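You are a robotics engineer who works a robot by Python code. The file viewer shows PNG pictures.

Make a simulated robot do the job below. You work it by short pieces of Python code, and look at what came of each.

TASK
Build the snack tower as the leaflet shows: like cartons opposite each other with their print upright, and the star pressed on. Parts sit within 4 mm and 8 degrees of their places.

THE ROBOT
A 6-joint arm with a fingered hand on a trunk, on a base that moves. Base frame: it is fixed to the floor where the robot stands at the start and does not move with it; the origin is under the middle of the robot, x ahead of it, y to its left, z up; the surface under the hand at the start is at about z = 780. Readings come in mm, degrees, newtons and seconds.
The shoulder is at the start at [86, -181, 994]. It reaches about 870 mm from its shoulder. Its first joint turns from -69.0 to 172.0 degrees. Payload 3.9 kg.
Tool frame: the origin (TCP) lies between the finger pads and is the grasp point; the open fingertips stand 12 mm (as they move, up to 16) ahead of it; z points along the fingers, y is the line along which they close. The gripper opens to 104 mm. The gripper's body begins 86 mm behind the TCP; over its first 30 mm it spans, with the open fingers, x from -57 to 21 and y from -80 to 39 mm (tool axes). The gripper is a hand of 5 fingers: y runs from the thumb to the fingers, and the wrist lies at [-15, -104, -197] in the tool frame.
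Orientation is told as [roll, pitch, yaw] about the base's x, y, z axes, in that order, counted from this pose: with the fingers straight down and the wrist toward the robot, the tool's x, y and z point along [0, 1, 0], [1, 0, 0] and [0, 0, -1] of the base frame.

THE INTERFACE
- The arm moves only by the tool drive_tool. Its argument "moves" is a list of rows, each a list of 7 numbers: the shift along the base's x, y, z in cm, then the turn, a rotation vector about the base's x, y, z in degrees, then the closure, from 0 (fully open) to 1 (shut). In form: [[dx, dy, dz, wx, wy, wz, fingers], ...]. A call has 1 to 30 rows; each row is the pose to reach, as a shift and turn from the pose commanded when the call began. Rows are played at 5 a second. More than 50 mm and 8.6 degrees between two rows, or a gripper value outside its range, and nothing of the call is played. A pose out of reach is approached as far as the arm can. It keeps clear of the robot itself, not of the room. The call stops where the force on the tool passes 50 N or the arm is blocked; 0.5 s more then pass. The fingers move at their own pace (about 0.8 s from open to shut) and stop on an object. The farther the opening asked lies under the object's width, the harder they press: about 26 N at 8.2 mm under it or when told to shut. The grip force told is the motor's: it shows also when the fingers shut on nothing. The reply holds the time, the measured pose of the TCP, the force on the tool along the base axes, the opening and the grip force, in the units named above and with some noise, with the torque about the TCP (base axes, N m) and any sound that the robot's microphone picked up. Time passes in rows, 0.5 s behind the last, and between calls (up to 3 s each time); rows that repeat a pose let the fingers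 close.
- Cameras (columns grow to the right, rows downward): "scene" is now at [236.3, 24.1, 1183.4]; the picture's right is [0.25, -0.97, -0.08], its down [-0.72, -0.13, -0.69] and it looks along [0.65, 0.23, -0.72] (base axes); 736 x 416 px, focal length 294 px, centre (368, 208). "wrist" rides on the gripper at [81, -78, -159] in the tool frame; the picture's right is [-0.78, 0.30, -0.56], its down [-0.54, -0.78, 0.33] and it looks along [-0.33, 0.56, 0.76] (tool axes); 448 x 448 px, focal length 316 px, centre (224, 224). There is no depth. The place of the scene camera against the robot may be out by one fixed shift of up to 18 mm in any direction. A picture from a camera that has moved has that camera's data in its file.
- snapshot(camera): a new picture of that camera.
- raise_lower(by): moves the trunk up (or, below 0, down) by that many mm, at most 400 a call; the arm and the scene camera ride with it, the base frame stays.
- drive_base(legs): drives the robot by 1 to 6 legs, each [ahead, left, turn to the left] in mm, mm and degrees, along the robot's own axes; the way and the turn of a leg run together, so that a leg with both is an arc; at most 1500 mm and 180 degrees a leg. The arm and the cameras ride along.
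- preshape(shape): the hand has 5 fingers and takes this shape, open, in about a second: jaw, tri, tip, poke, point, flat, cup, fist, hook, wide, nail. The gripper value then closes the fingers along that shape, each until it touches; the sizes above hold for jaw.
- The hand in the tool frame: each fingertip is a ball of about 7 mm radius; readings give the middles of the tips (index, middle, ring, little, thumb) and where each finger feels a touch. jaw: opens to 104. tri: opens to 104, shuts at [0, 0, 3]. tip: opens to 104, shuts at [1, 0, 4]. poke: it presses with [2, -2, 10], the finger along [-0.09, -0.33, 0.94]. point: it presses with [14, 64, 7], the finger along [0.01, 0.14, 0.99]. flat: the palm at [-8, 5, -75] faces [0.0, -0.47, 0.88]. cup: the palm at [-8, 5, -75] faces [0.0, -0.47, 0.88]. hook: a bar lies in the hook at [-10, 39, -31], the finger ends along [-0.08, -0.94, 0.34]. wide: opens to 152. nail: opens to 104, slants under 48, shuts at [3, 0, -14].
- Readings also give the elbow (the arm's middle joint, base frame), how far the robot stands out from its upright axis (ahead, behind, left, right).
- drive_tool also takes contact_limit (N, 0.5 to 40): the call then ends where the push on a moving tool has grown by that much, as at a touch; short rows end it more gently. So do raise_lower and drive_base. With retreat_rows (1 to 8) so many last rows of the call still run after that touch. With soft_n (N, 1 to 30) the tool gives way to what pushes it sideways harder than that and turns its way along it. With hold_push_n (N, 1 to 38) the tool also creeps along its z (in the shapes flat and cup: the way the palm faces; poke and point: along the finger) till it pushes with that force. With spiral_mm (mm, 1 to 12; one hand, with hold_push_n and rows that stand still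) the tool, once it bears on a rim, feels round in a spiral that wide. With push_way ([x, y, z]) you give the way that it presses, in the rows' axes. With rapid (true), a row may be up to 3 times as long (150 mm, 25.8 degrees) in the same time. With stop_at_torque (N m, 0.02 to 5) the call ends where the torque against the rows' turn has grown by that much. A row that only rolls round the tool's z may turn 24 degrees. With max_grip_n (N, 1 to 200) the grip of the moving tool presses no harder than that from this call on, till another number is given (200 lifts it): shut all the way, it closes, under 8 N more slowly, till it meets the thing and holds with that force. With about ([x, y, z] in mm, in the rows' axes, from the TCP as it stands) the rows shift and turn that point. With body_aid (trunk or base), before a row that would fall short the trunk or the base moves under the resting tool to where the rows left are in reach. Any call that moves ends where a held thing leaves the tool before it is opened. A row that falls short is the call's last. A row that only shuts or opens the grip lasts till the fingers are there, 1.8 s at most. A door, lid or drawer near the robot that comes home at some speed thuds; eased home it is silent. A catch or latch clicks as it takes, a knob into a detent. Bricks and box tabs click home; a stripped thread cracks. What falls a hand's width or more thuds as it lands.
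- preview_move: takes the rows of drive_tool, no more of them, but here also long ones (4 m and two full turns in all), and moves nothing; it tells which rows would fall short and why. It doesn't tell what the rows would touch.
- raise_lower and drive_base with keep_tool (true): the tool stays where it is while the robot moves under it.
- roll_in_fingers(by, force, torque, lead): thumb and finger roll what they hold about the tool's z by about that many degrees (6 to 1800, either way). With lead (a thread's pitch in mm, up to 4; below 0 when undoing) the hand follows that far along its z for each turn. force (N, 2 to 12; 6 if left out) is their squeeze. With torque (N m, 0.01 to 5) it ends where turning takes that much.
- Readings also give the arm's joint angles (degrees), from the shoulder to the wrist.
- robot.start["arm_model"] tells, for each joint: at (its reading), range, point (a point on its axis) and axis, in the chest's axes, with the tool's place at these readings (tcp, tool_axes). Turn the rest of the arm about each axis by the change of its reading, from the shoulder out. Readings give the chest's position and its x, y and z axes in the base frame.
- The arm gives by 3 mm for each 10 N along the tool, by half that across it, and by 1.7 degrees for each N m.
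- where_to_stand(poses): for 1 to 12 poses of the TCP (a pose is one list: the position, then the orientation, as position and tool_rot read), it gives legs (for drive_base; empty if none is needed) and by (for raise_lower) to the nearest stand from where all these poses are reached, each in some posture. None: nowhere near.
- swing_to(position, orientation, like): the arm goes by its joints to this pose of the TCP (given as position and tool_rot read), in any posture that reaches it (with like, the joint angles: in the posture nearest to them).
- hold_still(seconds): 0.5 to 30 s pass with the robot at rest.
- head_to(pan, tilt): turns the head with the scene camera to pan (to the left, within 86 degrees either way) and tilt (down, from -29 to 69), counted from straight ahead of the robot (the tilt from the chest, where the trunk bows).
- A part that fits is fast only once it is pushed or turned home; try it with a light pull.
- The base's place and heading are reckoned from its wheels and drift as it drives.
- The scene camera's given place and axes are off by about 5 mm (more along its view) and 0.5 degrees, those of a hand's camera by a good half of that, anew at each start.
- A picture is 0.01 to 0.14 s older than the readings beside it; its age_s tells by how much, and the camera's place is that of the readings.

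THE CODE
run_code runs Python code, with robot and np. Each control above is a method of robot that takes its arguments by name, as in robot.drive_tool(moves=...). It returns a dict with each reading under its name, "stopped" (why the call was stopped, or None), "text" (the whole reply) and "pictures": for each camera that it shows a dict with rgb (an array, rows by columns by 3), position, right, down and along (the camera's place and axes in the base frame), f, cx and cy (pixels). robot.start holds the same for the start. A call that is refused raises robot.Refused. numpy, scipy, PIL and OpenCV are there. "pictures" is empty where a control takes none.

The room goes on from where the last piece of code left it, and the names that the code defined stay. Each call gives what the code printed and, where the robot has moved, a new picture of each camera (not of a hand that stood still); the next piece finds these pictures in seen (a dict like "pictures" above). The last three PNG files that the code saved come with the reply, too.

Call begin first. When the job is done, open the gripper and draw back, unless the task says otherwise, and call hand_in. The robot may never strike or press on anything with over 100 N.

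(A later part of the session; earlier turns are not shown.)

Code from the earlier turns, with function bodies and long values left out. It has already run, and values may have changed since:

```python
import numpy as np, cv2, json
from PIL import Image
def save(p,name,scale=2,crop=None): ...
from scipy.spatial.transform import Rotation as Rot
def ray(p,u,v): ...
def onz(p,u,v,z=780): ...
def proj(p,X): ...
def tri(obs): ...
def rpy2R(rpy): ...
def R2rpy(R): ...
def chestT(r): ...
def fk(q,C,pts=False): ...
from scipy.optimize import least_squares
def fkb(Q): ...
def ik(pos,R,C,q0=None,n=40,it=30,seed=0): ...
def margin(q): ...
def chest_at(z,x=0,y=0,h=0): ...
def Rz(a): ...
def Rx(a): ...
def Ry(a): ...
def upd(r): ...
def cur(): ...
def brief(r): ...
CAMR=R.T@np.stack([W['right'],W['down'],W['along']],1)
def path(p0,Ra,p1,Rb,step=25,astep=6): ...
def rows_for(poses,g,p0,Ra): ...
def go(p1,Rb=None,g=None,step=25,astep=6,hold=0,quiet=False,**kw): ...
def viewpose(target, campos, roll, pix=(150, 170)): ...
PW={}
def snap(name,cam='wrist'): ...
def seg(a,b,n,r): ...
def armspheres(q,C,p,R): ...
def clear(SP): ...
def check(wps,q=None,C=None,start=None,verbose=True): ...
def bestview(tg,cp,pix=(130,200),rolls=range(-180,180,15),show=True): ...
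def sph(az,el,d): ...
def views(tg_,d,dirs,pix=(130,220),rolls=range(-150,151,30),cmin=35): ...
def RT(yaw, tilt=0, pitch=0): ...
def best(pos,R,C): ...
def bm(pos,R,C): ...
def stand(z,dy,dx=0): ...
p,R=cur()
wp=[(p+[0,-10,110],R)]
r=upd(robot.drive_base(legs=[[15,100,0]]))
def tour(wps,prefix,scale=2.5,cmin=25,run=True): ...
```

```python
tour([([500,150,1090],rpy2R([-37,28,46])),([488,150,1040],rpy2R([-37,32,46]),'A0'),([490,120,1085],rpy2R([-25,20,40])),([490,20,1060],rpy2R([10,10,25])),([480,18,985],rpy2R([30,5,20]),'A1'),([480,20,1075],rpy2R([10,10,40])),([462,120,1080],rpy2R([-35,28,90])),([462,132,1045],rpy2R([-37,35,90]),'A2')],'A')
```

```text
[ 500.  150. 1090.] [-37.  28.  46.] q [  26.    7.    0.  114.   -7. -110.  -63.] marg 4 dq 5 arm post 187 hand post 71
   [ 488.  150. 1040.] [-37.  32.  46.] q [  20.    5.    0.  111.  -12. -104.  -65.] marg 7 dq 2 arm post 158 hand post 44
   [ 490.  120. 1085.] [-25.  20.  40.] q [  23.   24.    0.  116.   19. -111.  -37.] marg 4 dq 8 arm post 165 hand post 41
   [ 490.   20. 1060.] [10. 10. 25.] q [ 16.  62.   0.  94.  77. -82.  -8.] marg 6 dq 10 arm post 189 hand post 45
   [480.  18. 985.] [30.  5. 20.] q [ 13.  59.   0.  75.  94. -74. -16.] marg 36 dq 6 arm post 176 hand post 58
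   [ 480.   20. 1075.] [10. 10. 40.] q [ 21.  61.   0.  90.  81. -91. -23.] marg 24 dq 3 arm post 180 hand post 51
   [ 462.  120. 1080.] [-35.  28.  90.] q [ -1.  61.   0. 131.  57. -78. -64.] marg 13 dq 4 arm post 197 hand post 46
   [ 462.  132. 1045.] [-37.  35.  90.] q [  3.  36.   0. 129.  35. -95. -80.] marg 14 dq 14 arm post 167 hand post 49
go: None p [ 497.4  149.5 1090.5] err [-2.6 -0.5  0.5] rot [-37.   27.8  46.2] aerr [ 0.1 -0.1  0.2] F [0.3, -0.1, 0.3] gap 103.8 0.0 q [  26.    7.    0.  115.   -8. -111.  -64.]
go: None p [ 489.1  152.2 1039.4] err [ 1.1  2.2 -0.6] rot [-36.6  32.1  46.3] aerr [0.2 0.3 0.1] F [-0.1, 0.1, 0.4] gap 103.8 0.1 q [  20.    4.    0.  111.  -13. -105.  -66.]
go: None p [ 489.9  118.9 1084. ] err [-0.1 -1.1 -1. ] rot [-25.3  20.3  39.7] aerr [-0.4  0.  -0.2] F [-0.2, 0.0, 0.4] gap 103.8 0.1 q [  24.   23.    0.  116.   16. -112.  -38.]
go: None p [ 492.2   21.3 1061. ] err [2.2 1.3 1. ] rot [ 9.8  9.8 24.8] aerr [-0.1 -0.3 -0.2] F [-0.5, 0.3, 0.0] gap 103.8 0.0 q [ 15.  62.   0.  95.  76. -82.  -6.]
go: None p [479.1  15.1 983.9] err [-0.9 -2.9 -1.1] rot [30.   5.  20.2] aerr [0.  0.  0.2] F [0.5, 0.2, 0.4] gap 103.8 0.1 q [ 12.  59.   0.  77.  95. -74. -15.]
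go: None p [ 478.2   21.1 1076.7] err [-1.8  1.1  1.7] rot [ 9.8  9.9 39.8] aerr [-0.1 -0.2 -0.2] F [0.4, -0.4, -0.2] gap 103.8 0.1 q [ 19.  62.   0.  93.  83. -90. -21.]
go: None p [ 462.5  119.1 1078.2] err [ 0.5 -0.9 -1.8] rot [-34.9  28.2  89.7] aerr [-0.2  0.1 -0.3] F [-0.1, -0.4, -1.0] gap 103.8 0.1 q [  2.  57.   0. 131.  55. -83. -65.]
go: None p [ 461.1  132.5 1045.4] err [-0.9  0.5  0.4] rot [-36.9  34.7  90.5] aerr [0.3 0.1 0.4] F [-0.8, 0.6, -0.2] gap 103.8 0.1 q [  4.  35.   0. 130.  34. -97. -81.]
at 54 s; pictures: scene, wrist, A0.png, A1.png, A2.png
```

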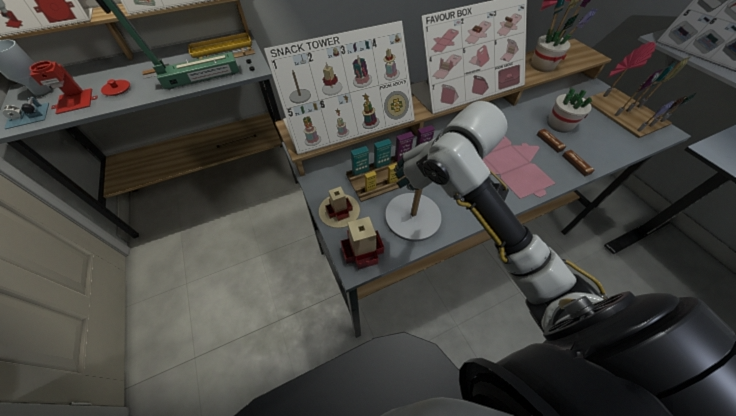

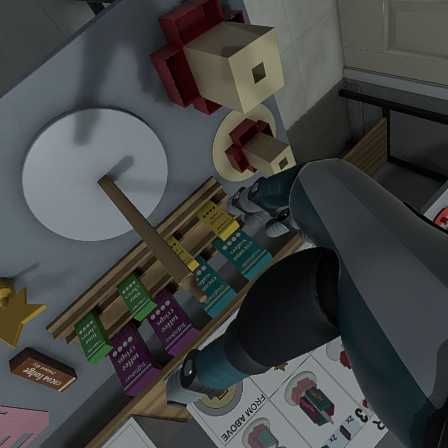

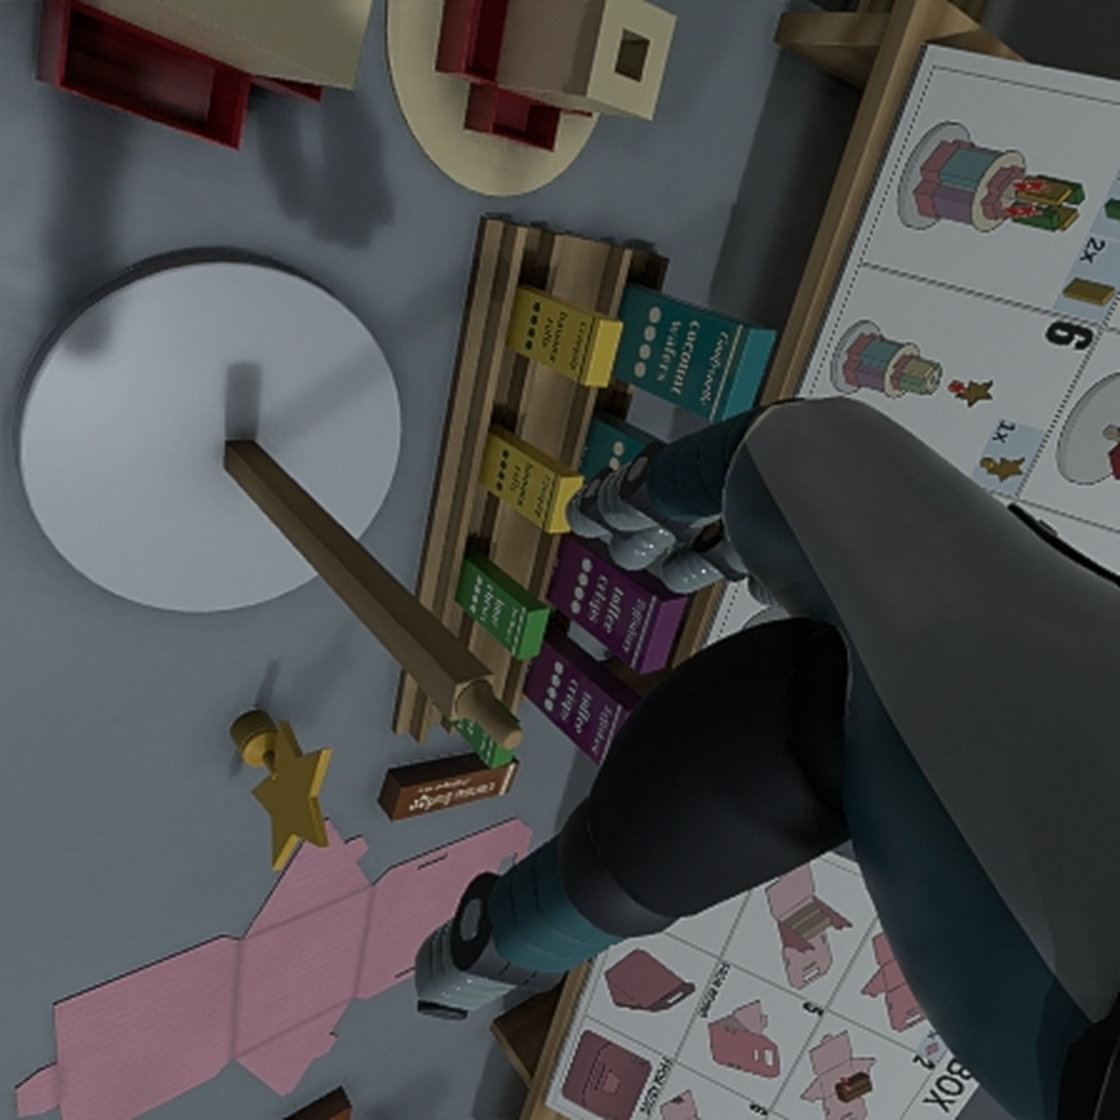

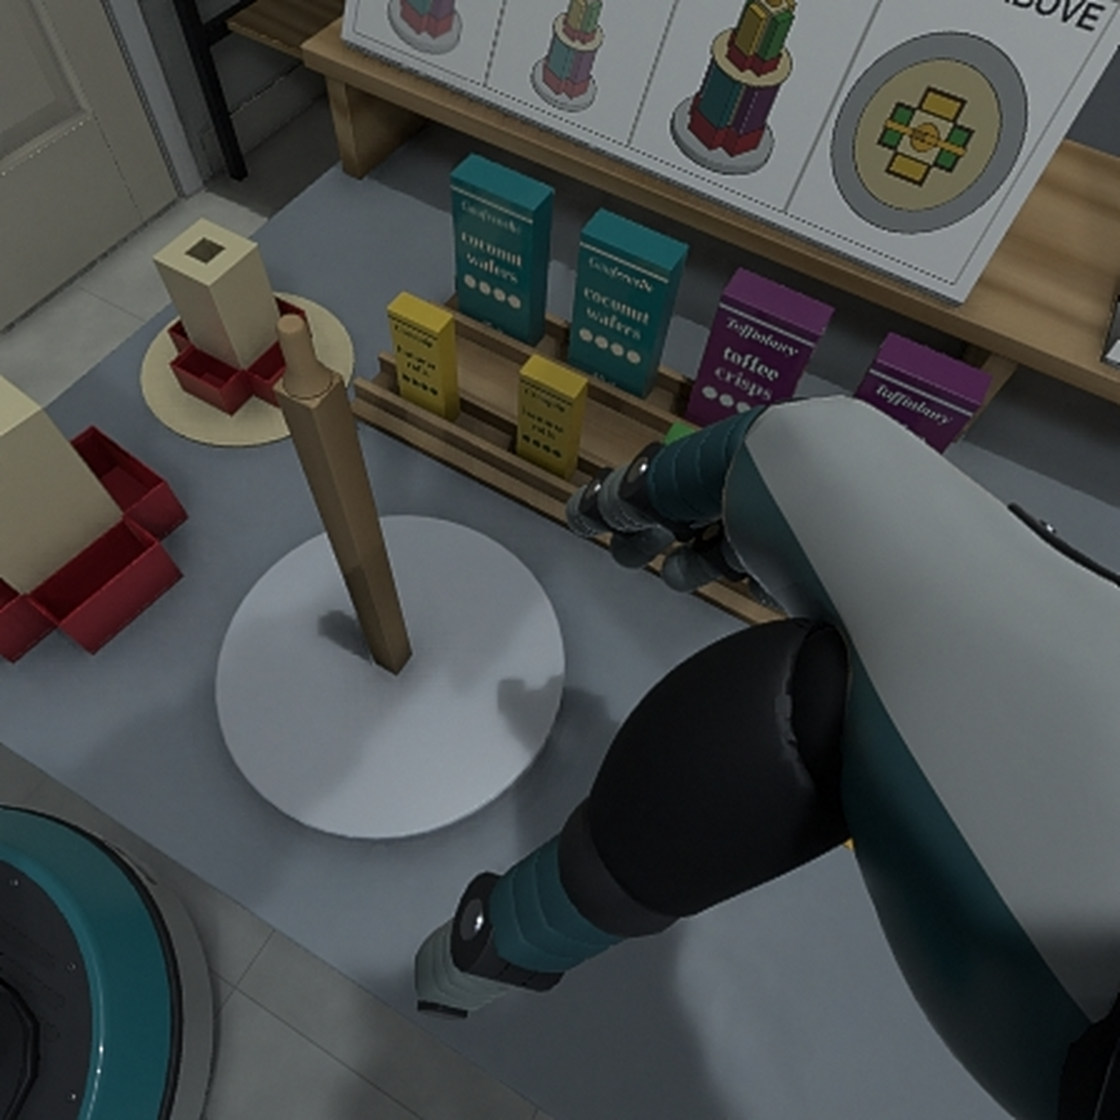

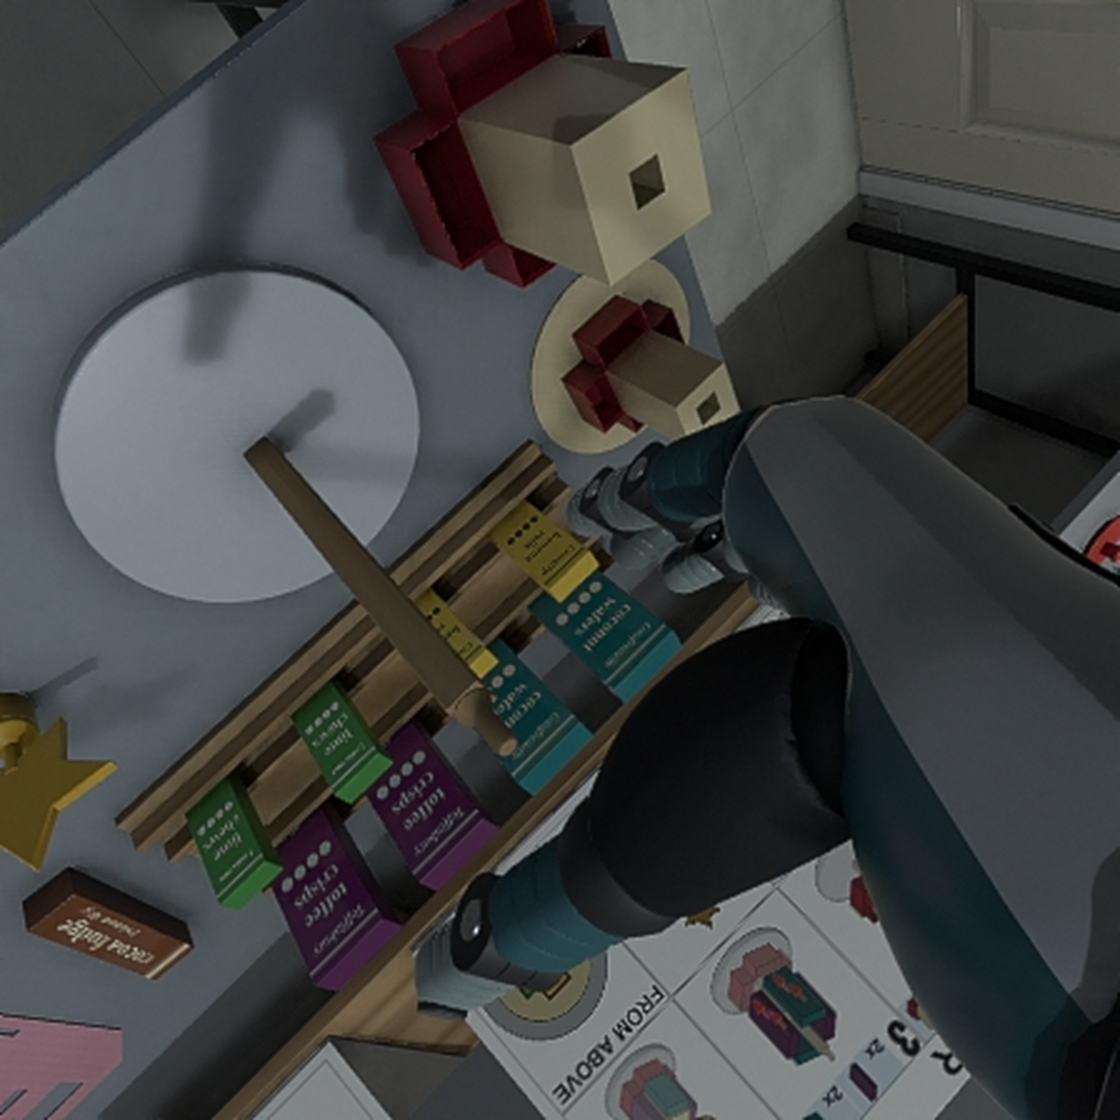

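```python
tour([([440,270,1020],rpy2R([-30,15,85])),([440,290,960],rpy2R([-30,10,95]),'B0'),([440,290,965],rpy2R([-15,5,35])),([440,305,960],rpy2R([0,10,5]),'B1'),([430,280,960],RT(0,40),'B2')],'B')
```

```text
[ 440.  270. 1020.] [-30.  15.  85.] q [   9.    4.    0.  129.   22. -106.  -77.] marg 9 dq 6 arm post 169 hand post 61
   [440. 290. 960.] [-30.  10.  95.] q [  3.   9.   0. 123.  34. -94. -85.] marg 13 dq 4 arm post 138 hand big 49
   [440. 290. 965.] [-15.   5.  35.] q [  6. -10.   0. 119.  -6. -90. -36.] marg 13 dq 5 arm post 141 hand big 51
   [440. 305. 960.] [ 0. 10.  5.] q [ 10. -12.   0. 113. -13. -96.  -1.] marg 11 dq 6 arm post 166 hand big 53
   [430. 280. 960.] [40.  0.  9.] q [ -8.  32.   0. 118.  56. -59.  26.] marg 17 dq 11 arm post 84 hand post 48
go: None p [ 439.7  271.6 1020. ] err [-0.3  1.6  0. ] rot [-29.6  15.2  85.2] aerr [-0.2  0.4  0.1] F [0.3, -0.4, 0.0] gap 103.8 0.1 q [   9.    3.    0.  130.   21. -107.  -78.]
go: None p [441.  289.3 960.9] err [ 1.  -0.7  0.9] rot [-30.1   9.8  94.6] aerr [ 0.2 -0.1 -0.4] F [-0.5, -0.6, 0.4] gap 103.8 0.0 q [  3.   8.   0. 124.  34. -94. -84.]
go: None p [441.5 291.1 964.7] err [ 1.5  1.1 -0.3] rot [-22.9   5.3  63.8] aerr [-5.4 -5.8 29.5] F [-0.3, 0.0, -0.4] gap 103.8 0.0 q [  3.  -3.   0. 124.  13. -92. -60.]
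go: None p [441.2 290.8 964.5] err [  1.2 -14.2   4.5] rot [-22.8   5.3  62.9] aerr [-16.9 -17.3  60.1] F [0.3, 0.3, -0.1] gap 103.8 0.1 q [  3.  -3.   0. 123.  12. -91. -60.]
go: None p [431.2 280.5 958.2] err [ 1.2  0.5 -1.8] rot [40.1  0.1  8.7] aerr [ 0.1  0.1 -0.1] F [-0.3, 0.5, 0.8] gap 103.8 0.1 q [ -8.  31.   0. 119.  56. -59.  26.]
at 64 s; pictures: scene, wrist, B0.png, B1.png, B2.png
```

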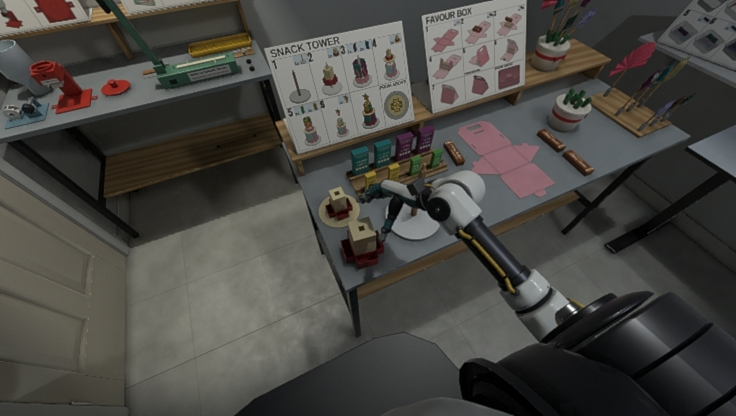

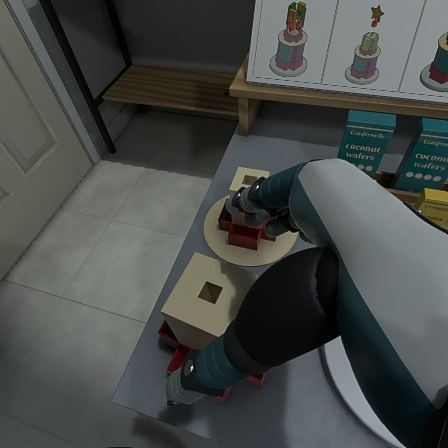

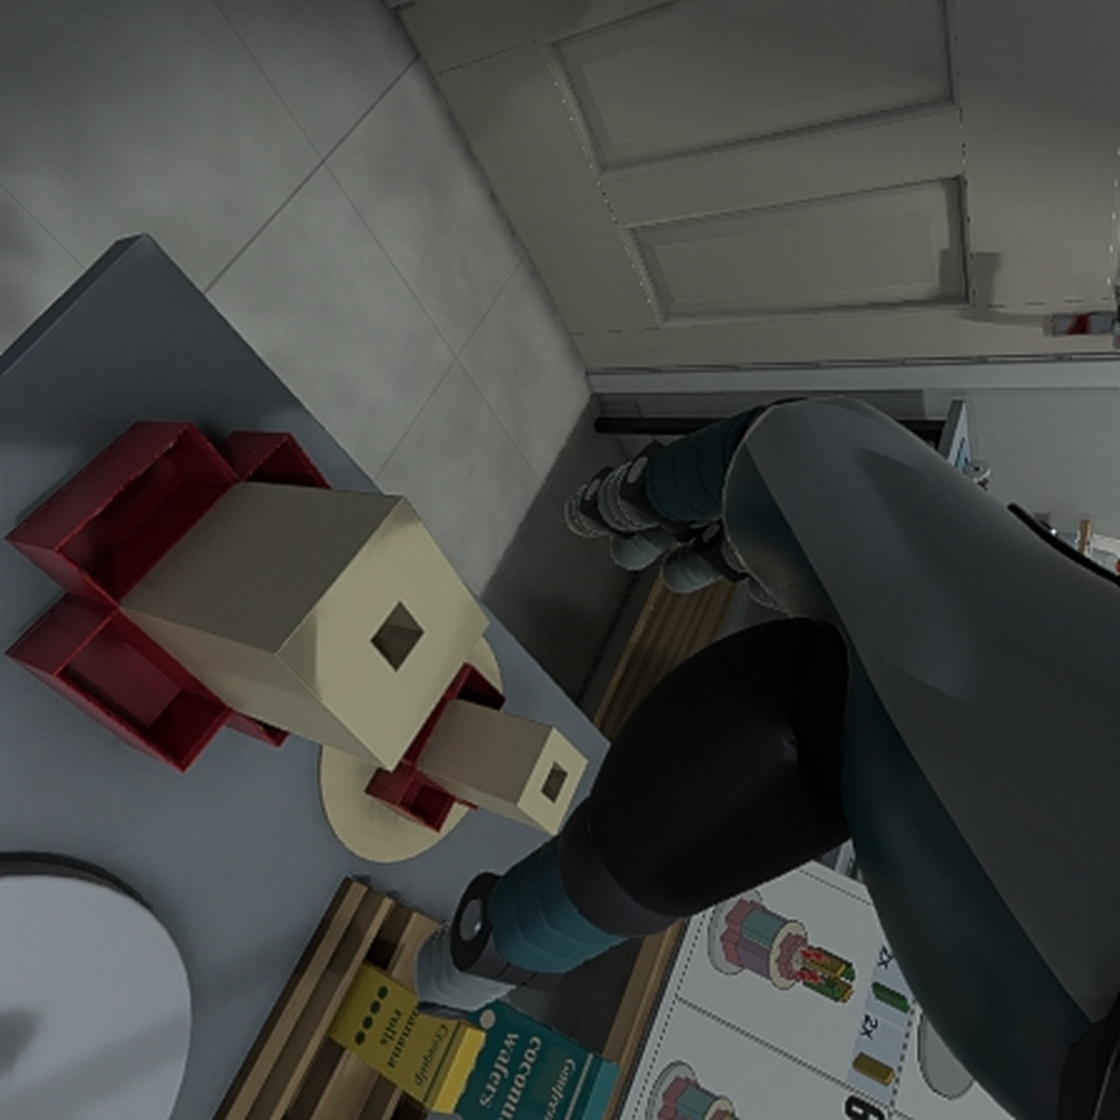

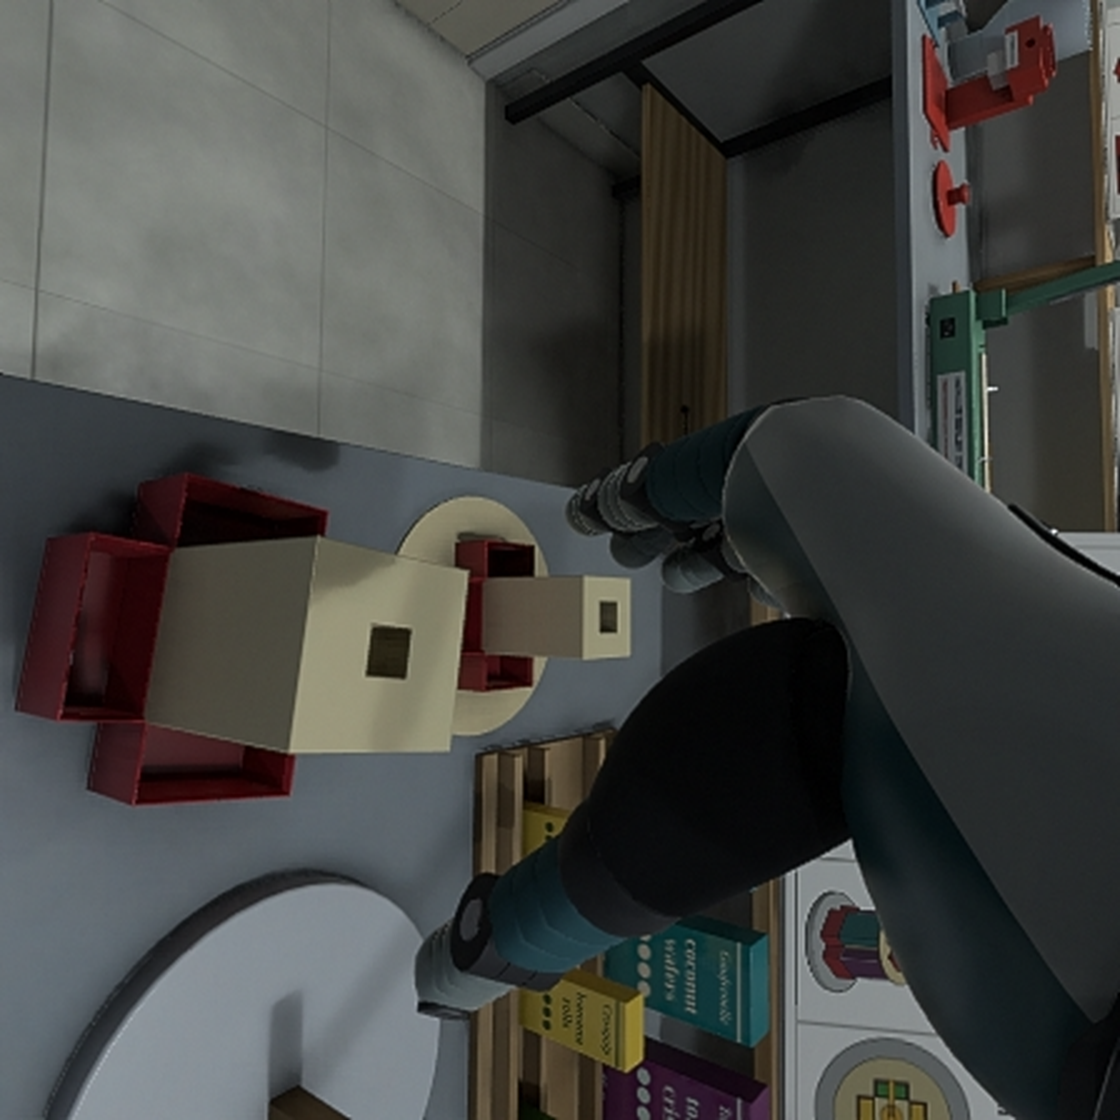

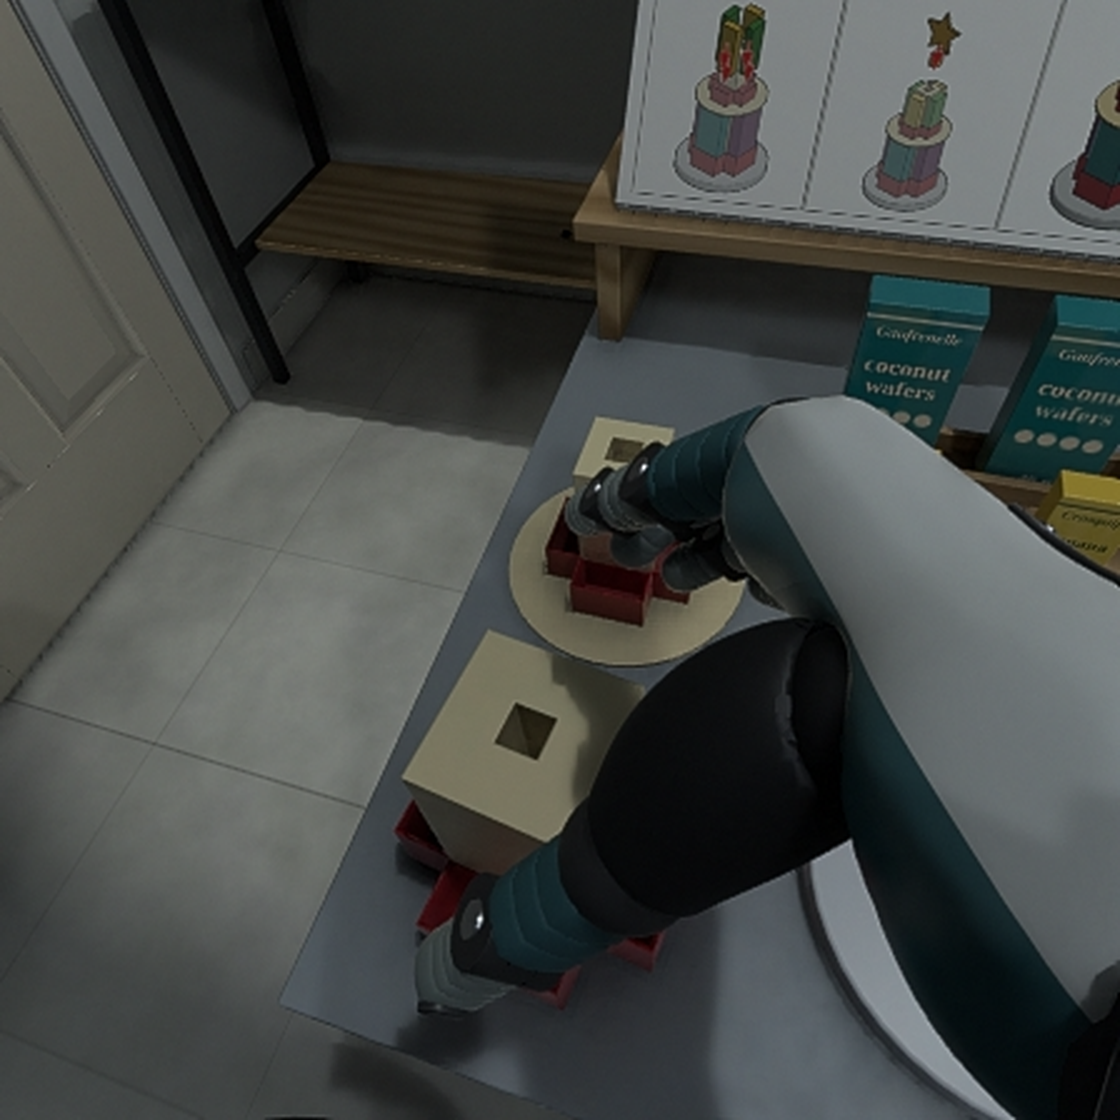

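```python
FE={
'bFR':dict(A2=(570,143),B0=(275,655),B1=(290,753)),
'bFL':dict(A2=(685,68),B0=(401,495),B1=(318,537),B2=(402,777)),
'bBL':dict(A2=(711,211),B0=(488,624),B1=(468,571),B2=(489,630)),
'bBR':dict(A2=(609,286),B0=(388,770),B1=(450,750),A0=(356,88)),
'sFR':dict(A0=(581,91),A1=(210,288),B0=(516,805),B1=(583,659),A2=(676,407)),
'sBR':dict(A0=(653,119),A1=(257,246),B0=(555,835),B1=(630,657),B2=(672,428)),
'sBL':dict(A0=(676,14),A1=(201,219),B0=(587,761),B1=(630,578),B2=(596,418)),
'sFL':dict(A1=(154,258),B0=(553,726),B1=(582,576),B2=(573,471),A2=(722,362)),
'peg':dict(A0=(511,736),A1=(291,324),A2=(508,747)),
't1BL':dict(A0=(776,331),A1=(472,154),B1=(767,933),B2=(873,276)),
't1FL':dict(A0=(749,325),A1=(451,174),B1=(752,930),B2=(868,306)),
't1FR':dict(A0=(716,421),A1=(535,208),B1=(752,1046),B2=(990,316)),
't1BR':dict(A1=(555,187),B1=(768,1039),B2=(990,285)),
'tabc':dict(B0=(146,233),B2=(279,1004)),
'postFRb':dict(A0=(224,466),A1=(395,675),A2=(244,455)),
'p2BR':dict(A0=(662,671),A1=(833,308),A2=(497,828)),
'y1FL':dict(A0=(601,319),A1=(387,310),B1=(626,985)),
}
CAL=np.zeros(6)
def cam(p,cal=None,dv=None):
    cal=CAL if cal is None else cal
    Rc=np.stack([p['right'],p['down'],p['along']],1);pos=np.array(p['position'],float)
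    if p['rgb'].shape[1]==448:
        pos=pos+Rc@cal[:3];Rc=Rc@Rot.from_rotvec(np.radians(cal[3:6])).as_matrix()
    if dv is not None:
        pos=pos+Rc@dv[:3];Rc=Rc@Rot.from_rotvec(np.radians(dv[3:6])).as_matrix()
    return dict(position=pos,right=Rc[:,0],down=Rc[:,1],along=Rc[:,2],f=p['f'],cx=p['cx'],cy=p['cy'],rgb=p['rgb'])
names=list(FE)
X0=np.array([tri([(PW[v],u[0]/2.5,u[1]/2.5) for v,u in FE[n].items()])[0] for n in names])
def res(x):
    out=[x[:3]/3*0.4,x[3:6]/0.3*0.4];X=x[6:].reshape(-1,3);cs={v:cam(PW[v],x[:6]) for v in ['A0','A1','A2','B0','B1','B2']}
    for n,P in zip(names,X):
        for v,u in FE[n].items(): out.append(proj(cs[v],P)[0]-np.array(u)/2.5)
    return np.concatenate(out)
x0=np.r_[np.zeros(6),X0.ravel()]
o=least_squares(res,x0,loss='soft_l1',f_scale=1)
print('rms before',np.sqrt(np.mean(res(x0)[6:]**2)),'after',np.sqrt(np.mean(res(o.x)[6:]**2)),np.round(o.x[:6],2).tolist())
for n,P,Q in zip(names,o.x[6:].reshape(-1,3),X0): print(n,P,Q)
CAL=o.x[:6].copy()
for v in ['A0','A1','A2','B0','B1','B2']:
    p=PW[v];print(v,p['tR'].T@(p['position']-p['tp']),np.round(np.degrees(Rot.from_matrix(CAMR.T@p['tR'].T@np.stack([p['right'],p['down'],p['along']],1)).as_rotvec()),2).tolist())
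```

```text
rms before 9.625494172687452 after 11.963821249004104 [0.12, 6.14, 6.02, 0.79, -0.11, 0.09]
bFR [416.3 268.4 900. ] [413.1 269.6 899.9]
bFL [415.1 325.4 898.9] [414.6 329.1 895.4]
bBL [471.8 326.9 899.2] [472.2 329.5 897.5]
bBR [476.2 270.8 896.1] [473.6 272.3 896.8]
sFR [580.4 310.1 866. ] [579.4 310.8 867.5]
sBR [618.3 315.8 867.4] [617.6 315.8 869.2]
sBL [611.9 352.8 867.7] [611.6 353.3 869. ]
sFL [575.7 347.3 866.1] [575.6 347.8 867.4]
peg [ 507.2  121.  1015.8] [ 507.1  122.8 1016.2]
t1BL [723.5 254.9 895.9] [671.1 229.7 932.6]
t1FL [702.2 252.  895.2] [658.1 229.7 928.6]
t1FR [709.5 200.5 896. ] [662.7 183.9 930.2]
t1BR [730.3 203.1 897.3] [672.2 175.1 937.3]
tabc [345.1 376.5 771.2] [341.8 377.4 770.4]
postFRb [501.7 114.7 796.8] [500.9 115.1 794.7]
p2BR [753.2  48.2 894.5] [739.3  65.  904.5]
y1FL [626.7 228.9 869.1] [592.7 205.3 905.3]
A0 [  80.9  -78.2 -158.1] [0.08, -0.01, 0.06]
A1 [  80.8  -77.8 -159.1] [0.06, -0.13, 0.12]
A2 [  79.3  -76.8 -159.3] [0.1, -0.26, -0.0]
B0 [  81.1  -77.7 -159.5] [0.1, -0.22, -0.07]
B1 [  80.3  -79.6 -158.3] [0.06, -0.07, 0.15]
B2 [  79.9  -79.4 -160.4] [0.23, 0.11, 0.08]
at 64 s; pictures: none, as the robot has not moved
```

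```python
for n in ['t1BL','t1FL','t1FR','t1BR','y1FL']: FE[n].pop('B1')
X0=np.array([tri([(PW[v],u[0]/2.5,u[1]/2.5) for v,u in FE[n].items()])[0] for n in names])
x0=np.r_[np.zeros(6),X0.ravel()]
o=least_squares(res,x0,loss='soft_l1',f_scale=1)
print('rms before',np.sqrt(np.mean(res(x0)[6:]**2)),'after',np.sqrt(np.mean(res(o.x)[6:]**2)),np.round(o.x[:6],2).tolist())
for n,P,Q in zip(names,o.x[6:].reshape(-1,3),X0): print(n,P,Q)
CAL=o.x[:6].copy()
A=[];B=[]
for k in range(6):
    r=robot.hold_still(seconds=0.5);A.append(r['position']+r['tool_rot'])
    w=robot.snapshot(camera='wrist')['pictures']['wrist'];B.append(list(w['position'])+list(np.degrees(w['along'])))
print(np.round(np.std(A,0),2).tolist(),np.round(np.std(B,0),2).tolist())
print(np.array(A),np.array(B))
```

```text
rms before 2.9797119573138287 after 3.169500257905516 [0.64, 3.03, 4.54, 0.28, -0.21, 0.17]
bFR [416.  269.3 898.8] [413.1 269.6 899.9]
bFL [415.7 327.1 897. ] [414.6 329.1 895.4]
bBL [472.7 328.1 897.8] [472.2 329.5 897.5]
bBR [476.5 271.7 894.9] [473.6 272.3 896.8]
sFR [580.2 309.7 866.4] [579.4 310.8 867.5]
sBR [617.9 315.3 867.7] [617.6 315.8 869.2]
sBL [611.5 352.3 868. ] [611.6 353.3 869. ]
sFL [575.6 346.9 866.3] [575.6 347.8 867.4]
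peg [ 507.3  121.5 1015.4] [ 507.1  122.8 1016.2]
t1BL [724.4 255.2 895. ] [725.5 256.1 896.6]
t1FL [704.1 252.8 893.1] [705.2 253.7 894.6]
t1FR [711.2 201.3 894.4] [712.5 202.1 895.7]
t1BR [732.3 204.2 896. ] [730.9 203.  900.6]
tabc [343.7 375.6 774.3] [341.8 377.4 770.4]
postFRb [500.9 114.7 796.8] [500.9 115.1 794.7]
p2BR [751.3  47.6 895.7] [739.3  65.  904.5]
y1FL [629.3 231.6 866.4] [631.1 234.1 865.1]
[0.0, 0.0, 0.05, 0.0, 0.0, 0.0] [0.05, 0.0, 0.0, 0.0, 0.0, 0.0]
[[431.4 280.6 958.5  40.1   0.1   8.8]
 [431.4 280.6 958.5  40.1   0.1   8.8]
 [431.4 280.6 958.4  40.1   0.1   8.8]
 [431.4 280.6 958.4  40.1   0.1   8.8]
 [431.4 280.6 958.4  40.1   0.1   8.8]
 [431.4 280.6 958.4  40.1   0.1   8.8]] [[ 359.8  226.8 1132.8   29.5   18.   -45.7]
 [ 359.8  226.8 1132.8   29.5   18.   -45.7]
 [ 359.7  226.8 1132.8   29.5   18.   -45.7]
 [ 359.7  226.8 1132.8   29.5   18.   -45.7]
 [ 359.7  226.8 1132.8   29.5   18.1  -45.7]
 [ 359.7  226.8 1132.8   29.5   18.   -45.7]]
at 67 s; pictures: scene, wrist
```

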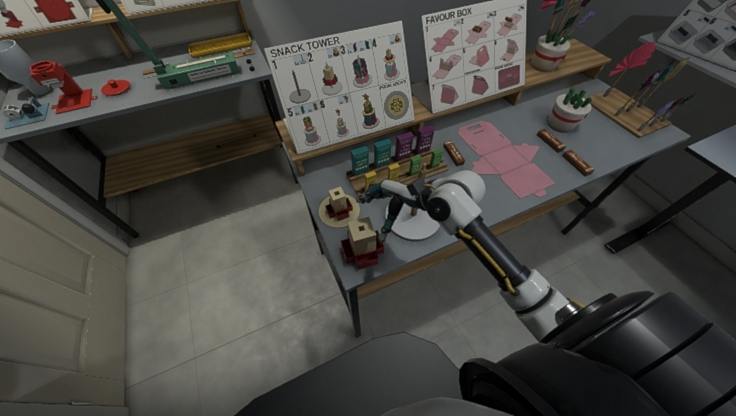

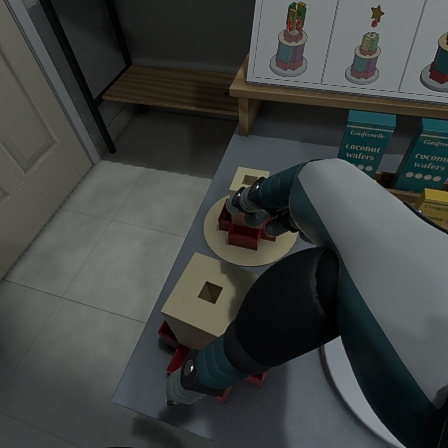

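```python
X=o.x[6:].reshape(-1,3)
for n,P in zip(names,X):
    print(n,{v:np.round(proj(cam(PW[v]),P)[0]-np.array(u)/2.5,1).tolist() for v,u in FE[n].items()})
```

```text
bFR {'A2': [0.2, 0.0], 'B0': [0.5, 0.7], 'B1': [-1.5, -0.2]}
bFL {'A2': [0.2, -0.3], 'B0': [1.3, 1.7], 'B1': [-1.1, -0.8], 'B2': [0.7, 0.3]}
bBL {'A2': [0.2, 0.2], 'B0': [0.9, 0.0], 'B1': [-0.9, -0.1], 'B2': [0.4, 0.2]}
bBR {'A2': [0.3, 0.4], 'B0': [1.3, 0.6], 'B1': [-1.3, -1.8], 'A0': [-1.1, 0.6]}
sFR {'A0': [0.1, 1.5], 'A1': [-0.2, -0.5], 'B0': [0.3, 0.2], 'B1': [-1.1, -0.8], 'A2': [-0.1, -0.5]}
sBR {'A0': [-1.3, -0.2], 'A1': [0.3, -1.2], 'B0': [0.9, 0.4], 'B1': [-0.1, -1.4], 'B2': [0.8, 0.8]}
sBL {'A0': [-1.1, 0.3], 'A1': [0.3, -0.6], 'B0': [1.0, 0.1], 'B1': [-0.3, -0.6], 'B2': [-0.0, 0.2]}
sFL {'A1': [0.3, 0.1], 'B0': [0.5, 0.8], 'B1': [-0.0, -0.8], 'B2': [0.4, 1.7], 'A2': [0.7, -0.2]}
peg {'A0': [-0.2, 0.3], 'A1': [0.2, -1.0], 'A2': [-0.5, -0.9]}
t1BL {'A0': [-0.2, -0.3], 'A1': [0.1, -0.5], 'B2': [0.3, 0.2]}
t1FL {'A0': [0.0, 0.0], 'A1': [-0.1, 0.5], 'B2': [-0.0, -0.5]}
t1FR {'A0': [1.4, 1.4], 'A1': [-0.2, 0.6], 'B2': [-0.6, 0.2]}
t1BR {'A1': [0.1, -0.6], 'B2': [0.0, 0.6]}
tabc {'B0': [-0.1, 0.2], 'B2': [-0.2, -0.0]}
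postFRb {'A0': [-0.5, 0.4], 'A1': [0.5, -0.6], 'A2': [0.2, -0.6]}
p2BR {'A0': [0.2, -1.7], 'A1': [-0.6, -0.3], 'A2': [-22.8, 24.7]}
y1FL {'A0': [-0.8, -0.1], 'A1': [0.2, -0.9]}
at 67 s; pictures: none, as the robot has not moved
```

```python
from scipy.ndimage import map_coordinates, gaussian_filter
FE['p2BR'].pop('A2')
class Model:
    def __init__(s): s.P=[];s.D=[];s.boxes=[];s.tag=[];s.t=''
    def seg(s,a,b,n=6):
        a=np.array(a,float);b=np.array(b,float);f=(np.arange(n)+1.0)/(n+1)
        s.P.append(a+np.outer(f,b-a));s.D.append(np.tile((b-a)/np.linalg.norm(b-a),(n,1)));s.tag+=[s.t]*n
    def box(s,o,R,lo,hi,n=6,top=True,vert=True,bot=True,solid=True):
        lo=np.array(lo,float);hi=np.array(hi,float)
        if solid: s.boxes.append((o,R,lo,hi))
        c=[(lo[0],lo[1]),(hi[0],lo[1]),(hi[0],hi[1]),(lo[0],hi[1])]
        for k in range(4):
            a,b=c[k],c[(k+1)%4]
            if top: s.seg(o+R@[*a,hi[2]],o+R@[*b,hi[2]],n)
            if bot: s.seg(o+R@[*a,lo[2]],o+R@[*b,lo[2]],n)
            if vert: s.seg(o+R@[*a,lo[2]],o+R@[*a,hi[2]],n)
    def circle(s,o,R,r,z,n=40):
        a=np.arange(n)*2*np.pi/n
        s.P.append(o+np.c_[r*np.cos(a),r*np.sin(a),np.full(n,z)]@R.T);s.D.append(np.c_[-np.sin(a),np.cos(a),0*a]@R.T);s.tag+=[s.t]*n
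    def done(s): s.P=np.concatenate(s.P);s.D=np.concatenate(s.D);s.tag=np.array(s.tag);return s
def pose(v,n):
    return np.array([v[n+'.x'],v[n+'.y'],v[n+'.z']]),Rz(v[n+'.a'])@Rx(v.get(n+'.rx',0))@Ry(v.get(n+'.ry',0))
def m_tier(M,v,n):
    M.t=n;o,R=pose(v,n);w=v[n+'.w']/2;h=v[n+'.h'];d=v[n+'.d'];ph=v[n+'.ph'];pw=v[n+'.pw']/2;hw=v[n+'.hole']/2;b=v.get(n+'.b',0)
    M.box(o,R,[-w,-w,ph],[w,w,h],n=8,bot=False);M.boxes.append((o,R,np.array([-w,-w,0]),np.array([w,w,ph])))
    M.box(o,R,[-hw,-hw,h-1],[hw,hw,h],n=3,bot=False,vert=False,solid=False)
    for k in range(4):
        Rk=R@Rz(90*k);M.boxes.append((o,Rk,np.array([w,-pw,b]),np.array([w+d,pw,ph])))
        M.seg(o+Rk@[w+d,-pw,b],o+Rk@[w+d,pw,b],5);M.seg(o+Rk@[w+d,-pw,ph],o+Rk@[w+d,pw,ph],5)
        for sg in(-1,1):
            M.seg(o+Rk@[w+d,sg*pw,b],o+Rk@[w+d,sg*pw,ph],3);M.seg(o+Rk@[w,sg*pw,ph],o+Rk@[w+d,sg*pw,ph],3);M.seg(o+Rk@[w,sg*pw,b],o+Rk@[w+d,sg*pw,b],3)
    if n+'.r' in v: M.circle(o,R,v[n+'.r'],b,48)
def m_post(M,v,n='post'):
    M.t=n;o,R=pose(v,n);w=v[n+'.w']/2
    M.box(o,R,[-w,-w,0],[w,w,v[n+'.h']],n=14,top=False,bot=False);M.box(o,R,[-w,-w,0],[w,w,v[n+'.h']],n=2,vert=False,solid=False)
    M.circle(o,R,v[n+'.r'],0,60);M.circle(o,R,v[n+'.pr'],v[n+'.top'],10)
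    M.boxes.append((o,R,np.array([-4,-4,v[n+'.h']]),np.array([4,4,v[n+'.top']-1])))
def m_carton(M,v,n):
    M.t=n;o,R=pose(v,n);k='BC' if n[0] in 'tp' else 'SC';t,w,h=v[k+'.t']/2,v[k+'.w']/2,v[k+'.h']
    M.box(o,R,[-t,-w,-h],[t,w,0],n=5,bot=False)
def build(v,objs):
    M=Model()
    for n in objs:
        (m_post if n=='post' else m_tier if n in('big','small') else m_star if n=='star' else m_carton)(M,v,n)
    return M.done()
def visible(M,c):
    o=c['position'];vis=np.ones(len(M.P),bool)
    for (bo,R,lo,hi) in M.boxes:
        a=(o-bo)@R;d=(M.P-o)@R;d[np.abs(d)<1e-9]=1e-9
        t1=(lo+.25-a)/d;t2=(hi-.25-a)/d
        tn=np.minimum(t1,t2).max(1);tf=np.maximum(t1,t2).min(1)
        vis&=~((tn<tf)&(tn<1)&(tf>0))
    return vis
HM=np.zeros((448,448),np.uint8)
cv2.fillPoly(HM,[np.array([(448,220),(400,192),(345,156),(300,156),(255,173),(224,193),(224,215),(243,230),(262,240),(285,243),(262,268),(240,300),(230,325),(185,348),(163,378),(164,408),(190,410),(228,394),(275,370),(338,342),(345,370),(385,448),(448,448)],np.int32)],1)
def matches(M,p,c,rad,thr=2.0):
    uv=proj(c,M.P);t=proj(c,M.P+M.D*0.5)-uv;L=np.linalg.norm(t,axis=1);t/=L[:,None]+1e-9;nr=np.c_[-t[:,1],t[:,0]]
    H,Wd=p['rgb'].shape[:2]
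    ok=visible(M,c)&(uv[:,0]>3)&(uv[:,1]>3)&(uv[:,0]<Wd-3)&(uv[:,1]<H-3)&((M.P-c['position'])@c['along']>20)
    mask=p.get('mask',HM if Wd==448 else None)
    if mask is not None: ok[ok]&=mask[uv[ok,1].astype(int),uv[ok,0].astype(int)]==0
    if 'sm' not in p: p['sm']=gaussian_filter(np.sqrt(p['rgb'].astype(float))*10,(0.6,0.6,0))
    idx=np.where(ok)[0]
    if len(idx)==0: return idx,np.zeros((0,2)),np.zeros((0,2))
    s=np.arange(-rad-.5,rad+.51,.25);ts=np.array([-1.5,-.75,0,.75,1.5])
    G=uv[idx,None,None]+s[None,:,None,None]*nr[idx,None,None]+ts[None,None,:,None]*t[idx,None,None]-0.5
    prof=np.stack([map_coordinates(p['sm'][...,k],[G[...,1],G[...,0]],order=1,mode='nearest').mean(2) for k in range(3)],-1)
    g=np.linalg.norm(prof[:,4:]-prof[:,:-4],axis=2);ss=s[2:-2]
    pk=np.zeros_like(g,bool);pk[:,1:-1]=(g[:,1:-1]>=g[:,:-2])&(g[:,1:-1]>=g[:,2:])
    sc=np.where(pk,np.minimum(g,12+0.2*g)*np.exp(-0.5*(ss/(0.7*rad))**2),0);j=sc.argmax(1);ar=np.arange(len(j))
    good=(g[ar,j]>thr)&pk[ar,j];j=np.clip(j,1,len(ss)-2)
    a,b,cc=g[ar,j-1],g[ar,j],g[ar,j+1];off=ss[j]+.25*np.clip(.5*(a-cc)/np.minimum(a-2*b+cc,-1e-6),-1,1)
    idx=idx[good];return idx,uv[idx]+off[good,None]*nr[idx],nr[idx]
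def fit(v,objs,free,vs,rads=(4,3,2,1.5),fitcal=False,dvs=(1.0,0.15),prior={},verbose=True):
    v=dict(v);cal=CAL.copy();DV={k:np.zeros(6) for k in vs};nf=len(free);vinit=dict(v)
    for rad in rads:
        M=build(v,objs);mt={k:matches(M,PW[k],cam(PW[k],cal,DV[k]),rad) for k in vs}
        def unpack(x):
            vv=dict(v);vv.update(zip(free,x[:nf]));i=nf
            cl=x[i:i+6] if fitcal else cal;i+=6*fitcal
            dv={k:(x[i+6*j:i+6*j+6] if dvs else np.zeros(6)) for j,k in enumerate(vs)}
            return vv,cl,dv
        cache={}
        def rs(x):
            vv,cl,dv=unpack(x);key=x[:nf].tobytes()
            if key not in cache: cache[key]=build(vv,objs).P
            P=cache[key];out=[]
            for k in vs:
                idx,q,nr=mt[k]
                e=((proj(cam(PW[k],cl,dv[k]),P[idx])-q)*nr).sum(1) if len(idx) else np.zeros(0)
                out.append(np.sign(e)*np.sqrt(np.log1p((e/0.5)**2))*0.7)
            if dvs:
                for k in vs: out.append(dv[k]/np.repeat(dvs,3))
            if fitcal: out.append(cl/np.repeat([3,.3],3))
            out.append(np.array([(vv[k]-vinit[k])/prior.get(k,30) for k in free]))
            return np.concatenate(out)
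        x0=np.r_[[v[k] for k in free],cal if fitcal else [],np.concatenate([DV[k] for k in vs]) if dvs else []]
        o=least_squares(rs,x0,max_nfev=12,diff_step=None)
        v,cal,DV=unpack(o.x)
    M=build(v,objs)
    if verbose:
        for k in vs:
            idx,q,nr=mt[k];e=((proj(cam(PW[k],cal,DV[k]),M.P[idx])-q)*nr).sum(1) if len(idx) else np.zeros(1)
            print(k,len(idx),'med|e| %.2f'%np.median(np.abs(e)),np.round(DV[k],2).tolist())
        sd=np.sqrt(np.diag(np.linalg.pinv(o.jac.T@o.jac)))
        print(', '.join('%s %.1f(%.1f)'%(k,v[k],s_) for k,s_ in zip(free,sd)))
        if fitcal: print('cal',np.round(cal,2).tolist(),np.round(sd[nf:nf+6],2).tolist())
    return v,cal,DV
def overlay(v,objs,k,name,dv=None,scale=2.5,crop=None,pts=None):
    p=PW[k];c=cam(p,None,dv);im=np.array(Image.fromarray(p['rgb']).resize((int(p['rgb'].shape[1]*scale),int(p['rgb'].shape[0]*scale)),Image.LANCZOS))
    im=(255*(im/255.)**0.75).astype(np.uint8)
    if objs:
        M=build(v,objs);uv=proj(c,M.P[visible(M,c)])*scale
        for a in uv:
            if np.abs(a).max()<1e4: cv2.circle(im,(int(a[0]*4-2),int(a[1]*4-2)),5,(0,255,255),-1,cv2.LINE_AA,2)
    if pts is not None:
        for a in proj(c,pts)*scale: cv2.circle(im,(int(a[0]*4-2),int(a[1]*4-2)),9,(255,0,255),-1,cv2.LINE_AA,2)
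    if crop: im=im[int(crop[1]*scale):int(crop[3]*scale),int(crop[0]*scale):int(crop[2]*scale)]
    if name: Image.fromarray(im).save(name)
    return im
def D(n,**k): return {n+'.'+a:float(b) for a,b in k.items()}
V={}
V.update(D('big',x=444.5,y=299,z=780,a=1,w=57.5,h=117,d=23,ph=30,pw=57.5,hole=14))
V.update(D('small',x=596.3,y=331,z=780,a=9,w=37.5,h=87,d=18,ph=22,pw=37.5,hole=14,r=64,b=3))
V.update(D('post',x=507,y=121.5,z=795,a=1,w=12,h=197,r=80,pr=3.5,top=220))
V.update(D('BC',t=21,w=51.5,h=110));V.update(D('SC',t=15,w=31,h=80))
V.update(D('t1',x=718,y=228.3,z=895,a=8))
for k in ['A0','A1','B1']: overlay(V,['big','small','post','t1'],k,k+'.png')
```

```text
at 67 s; pictures: A0.png, A1.png, B1.png
```

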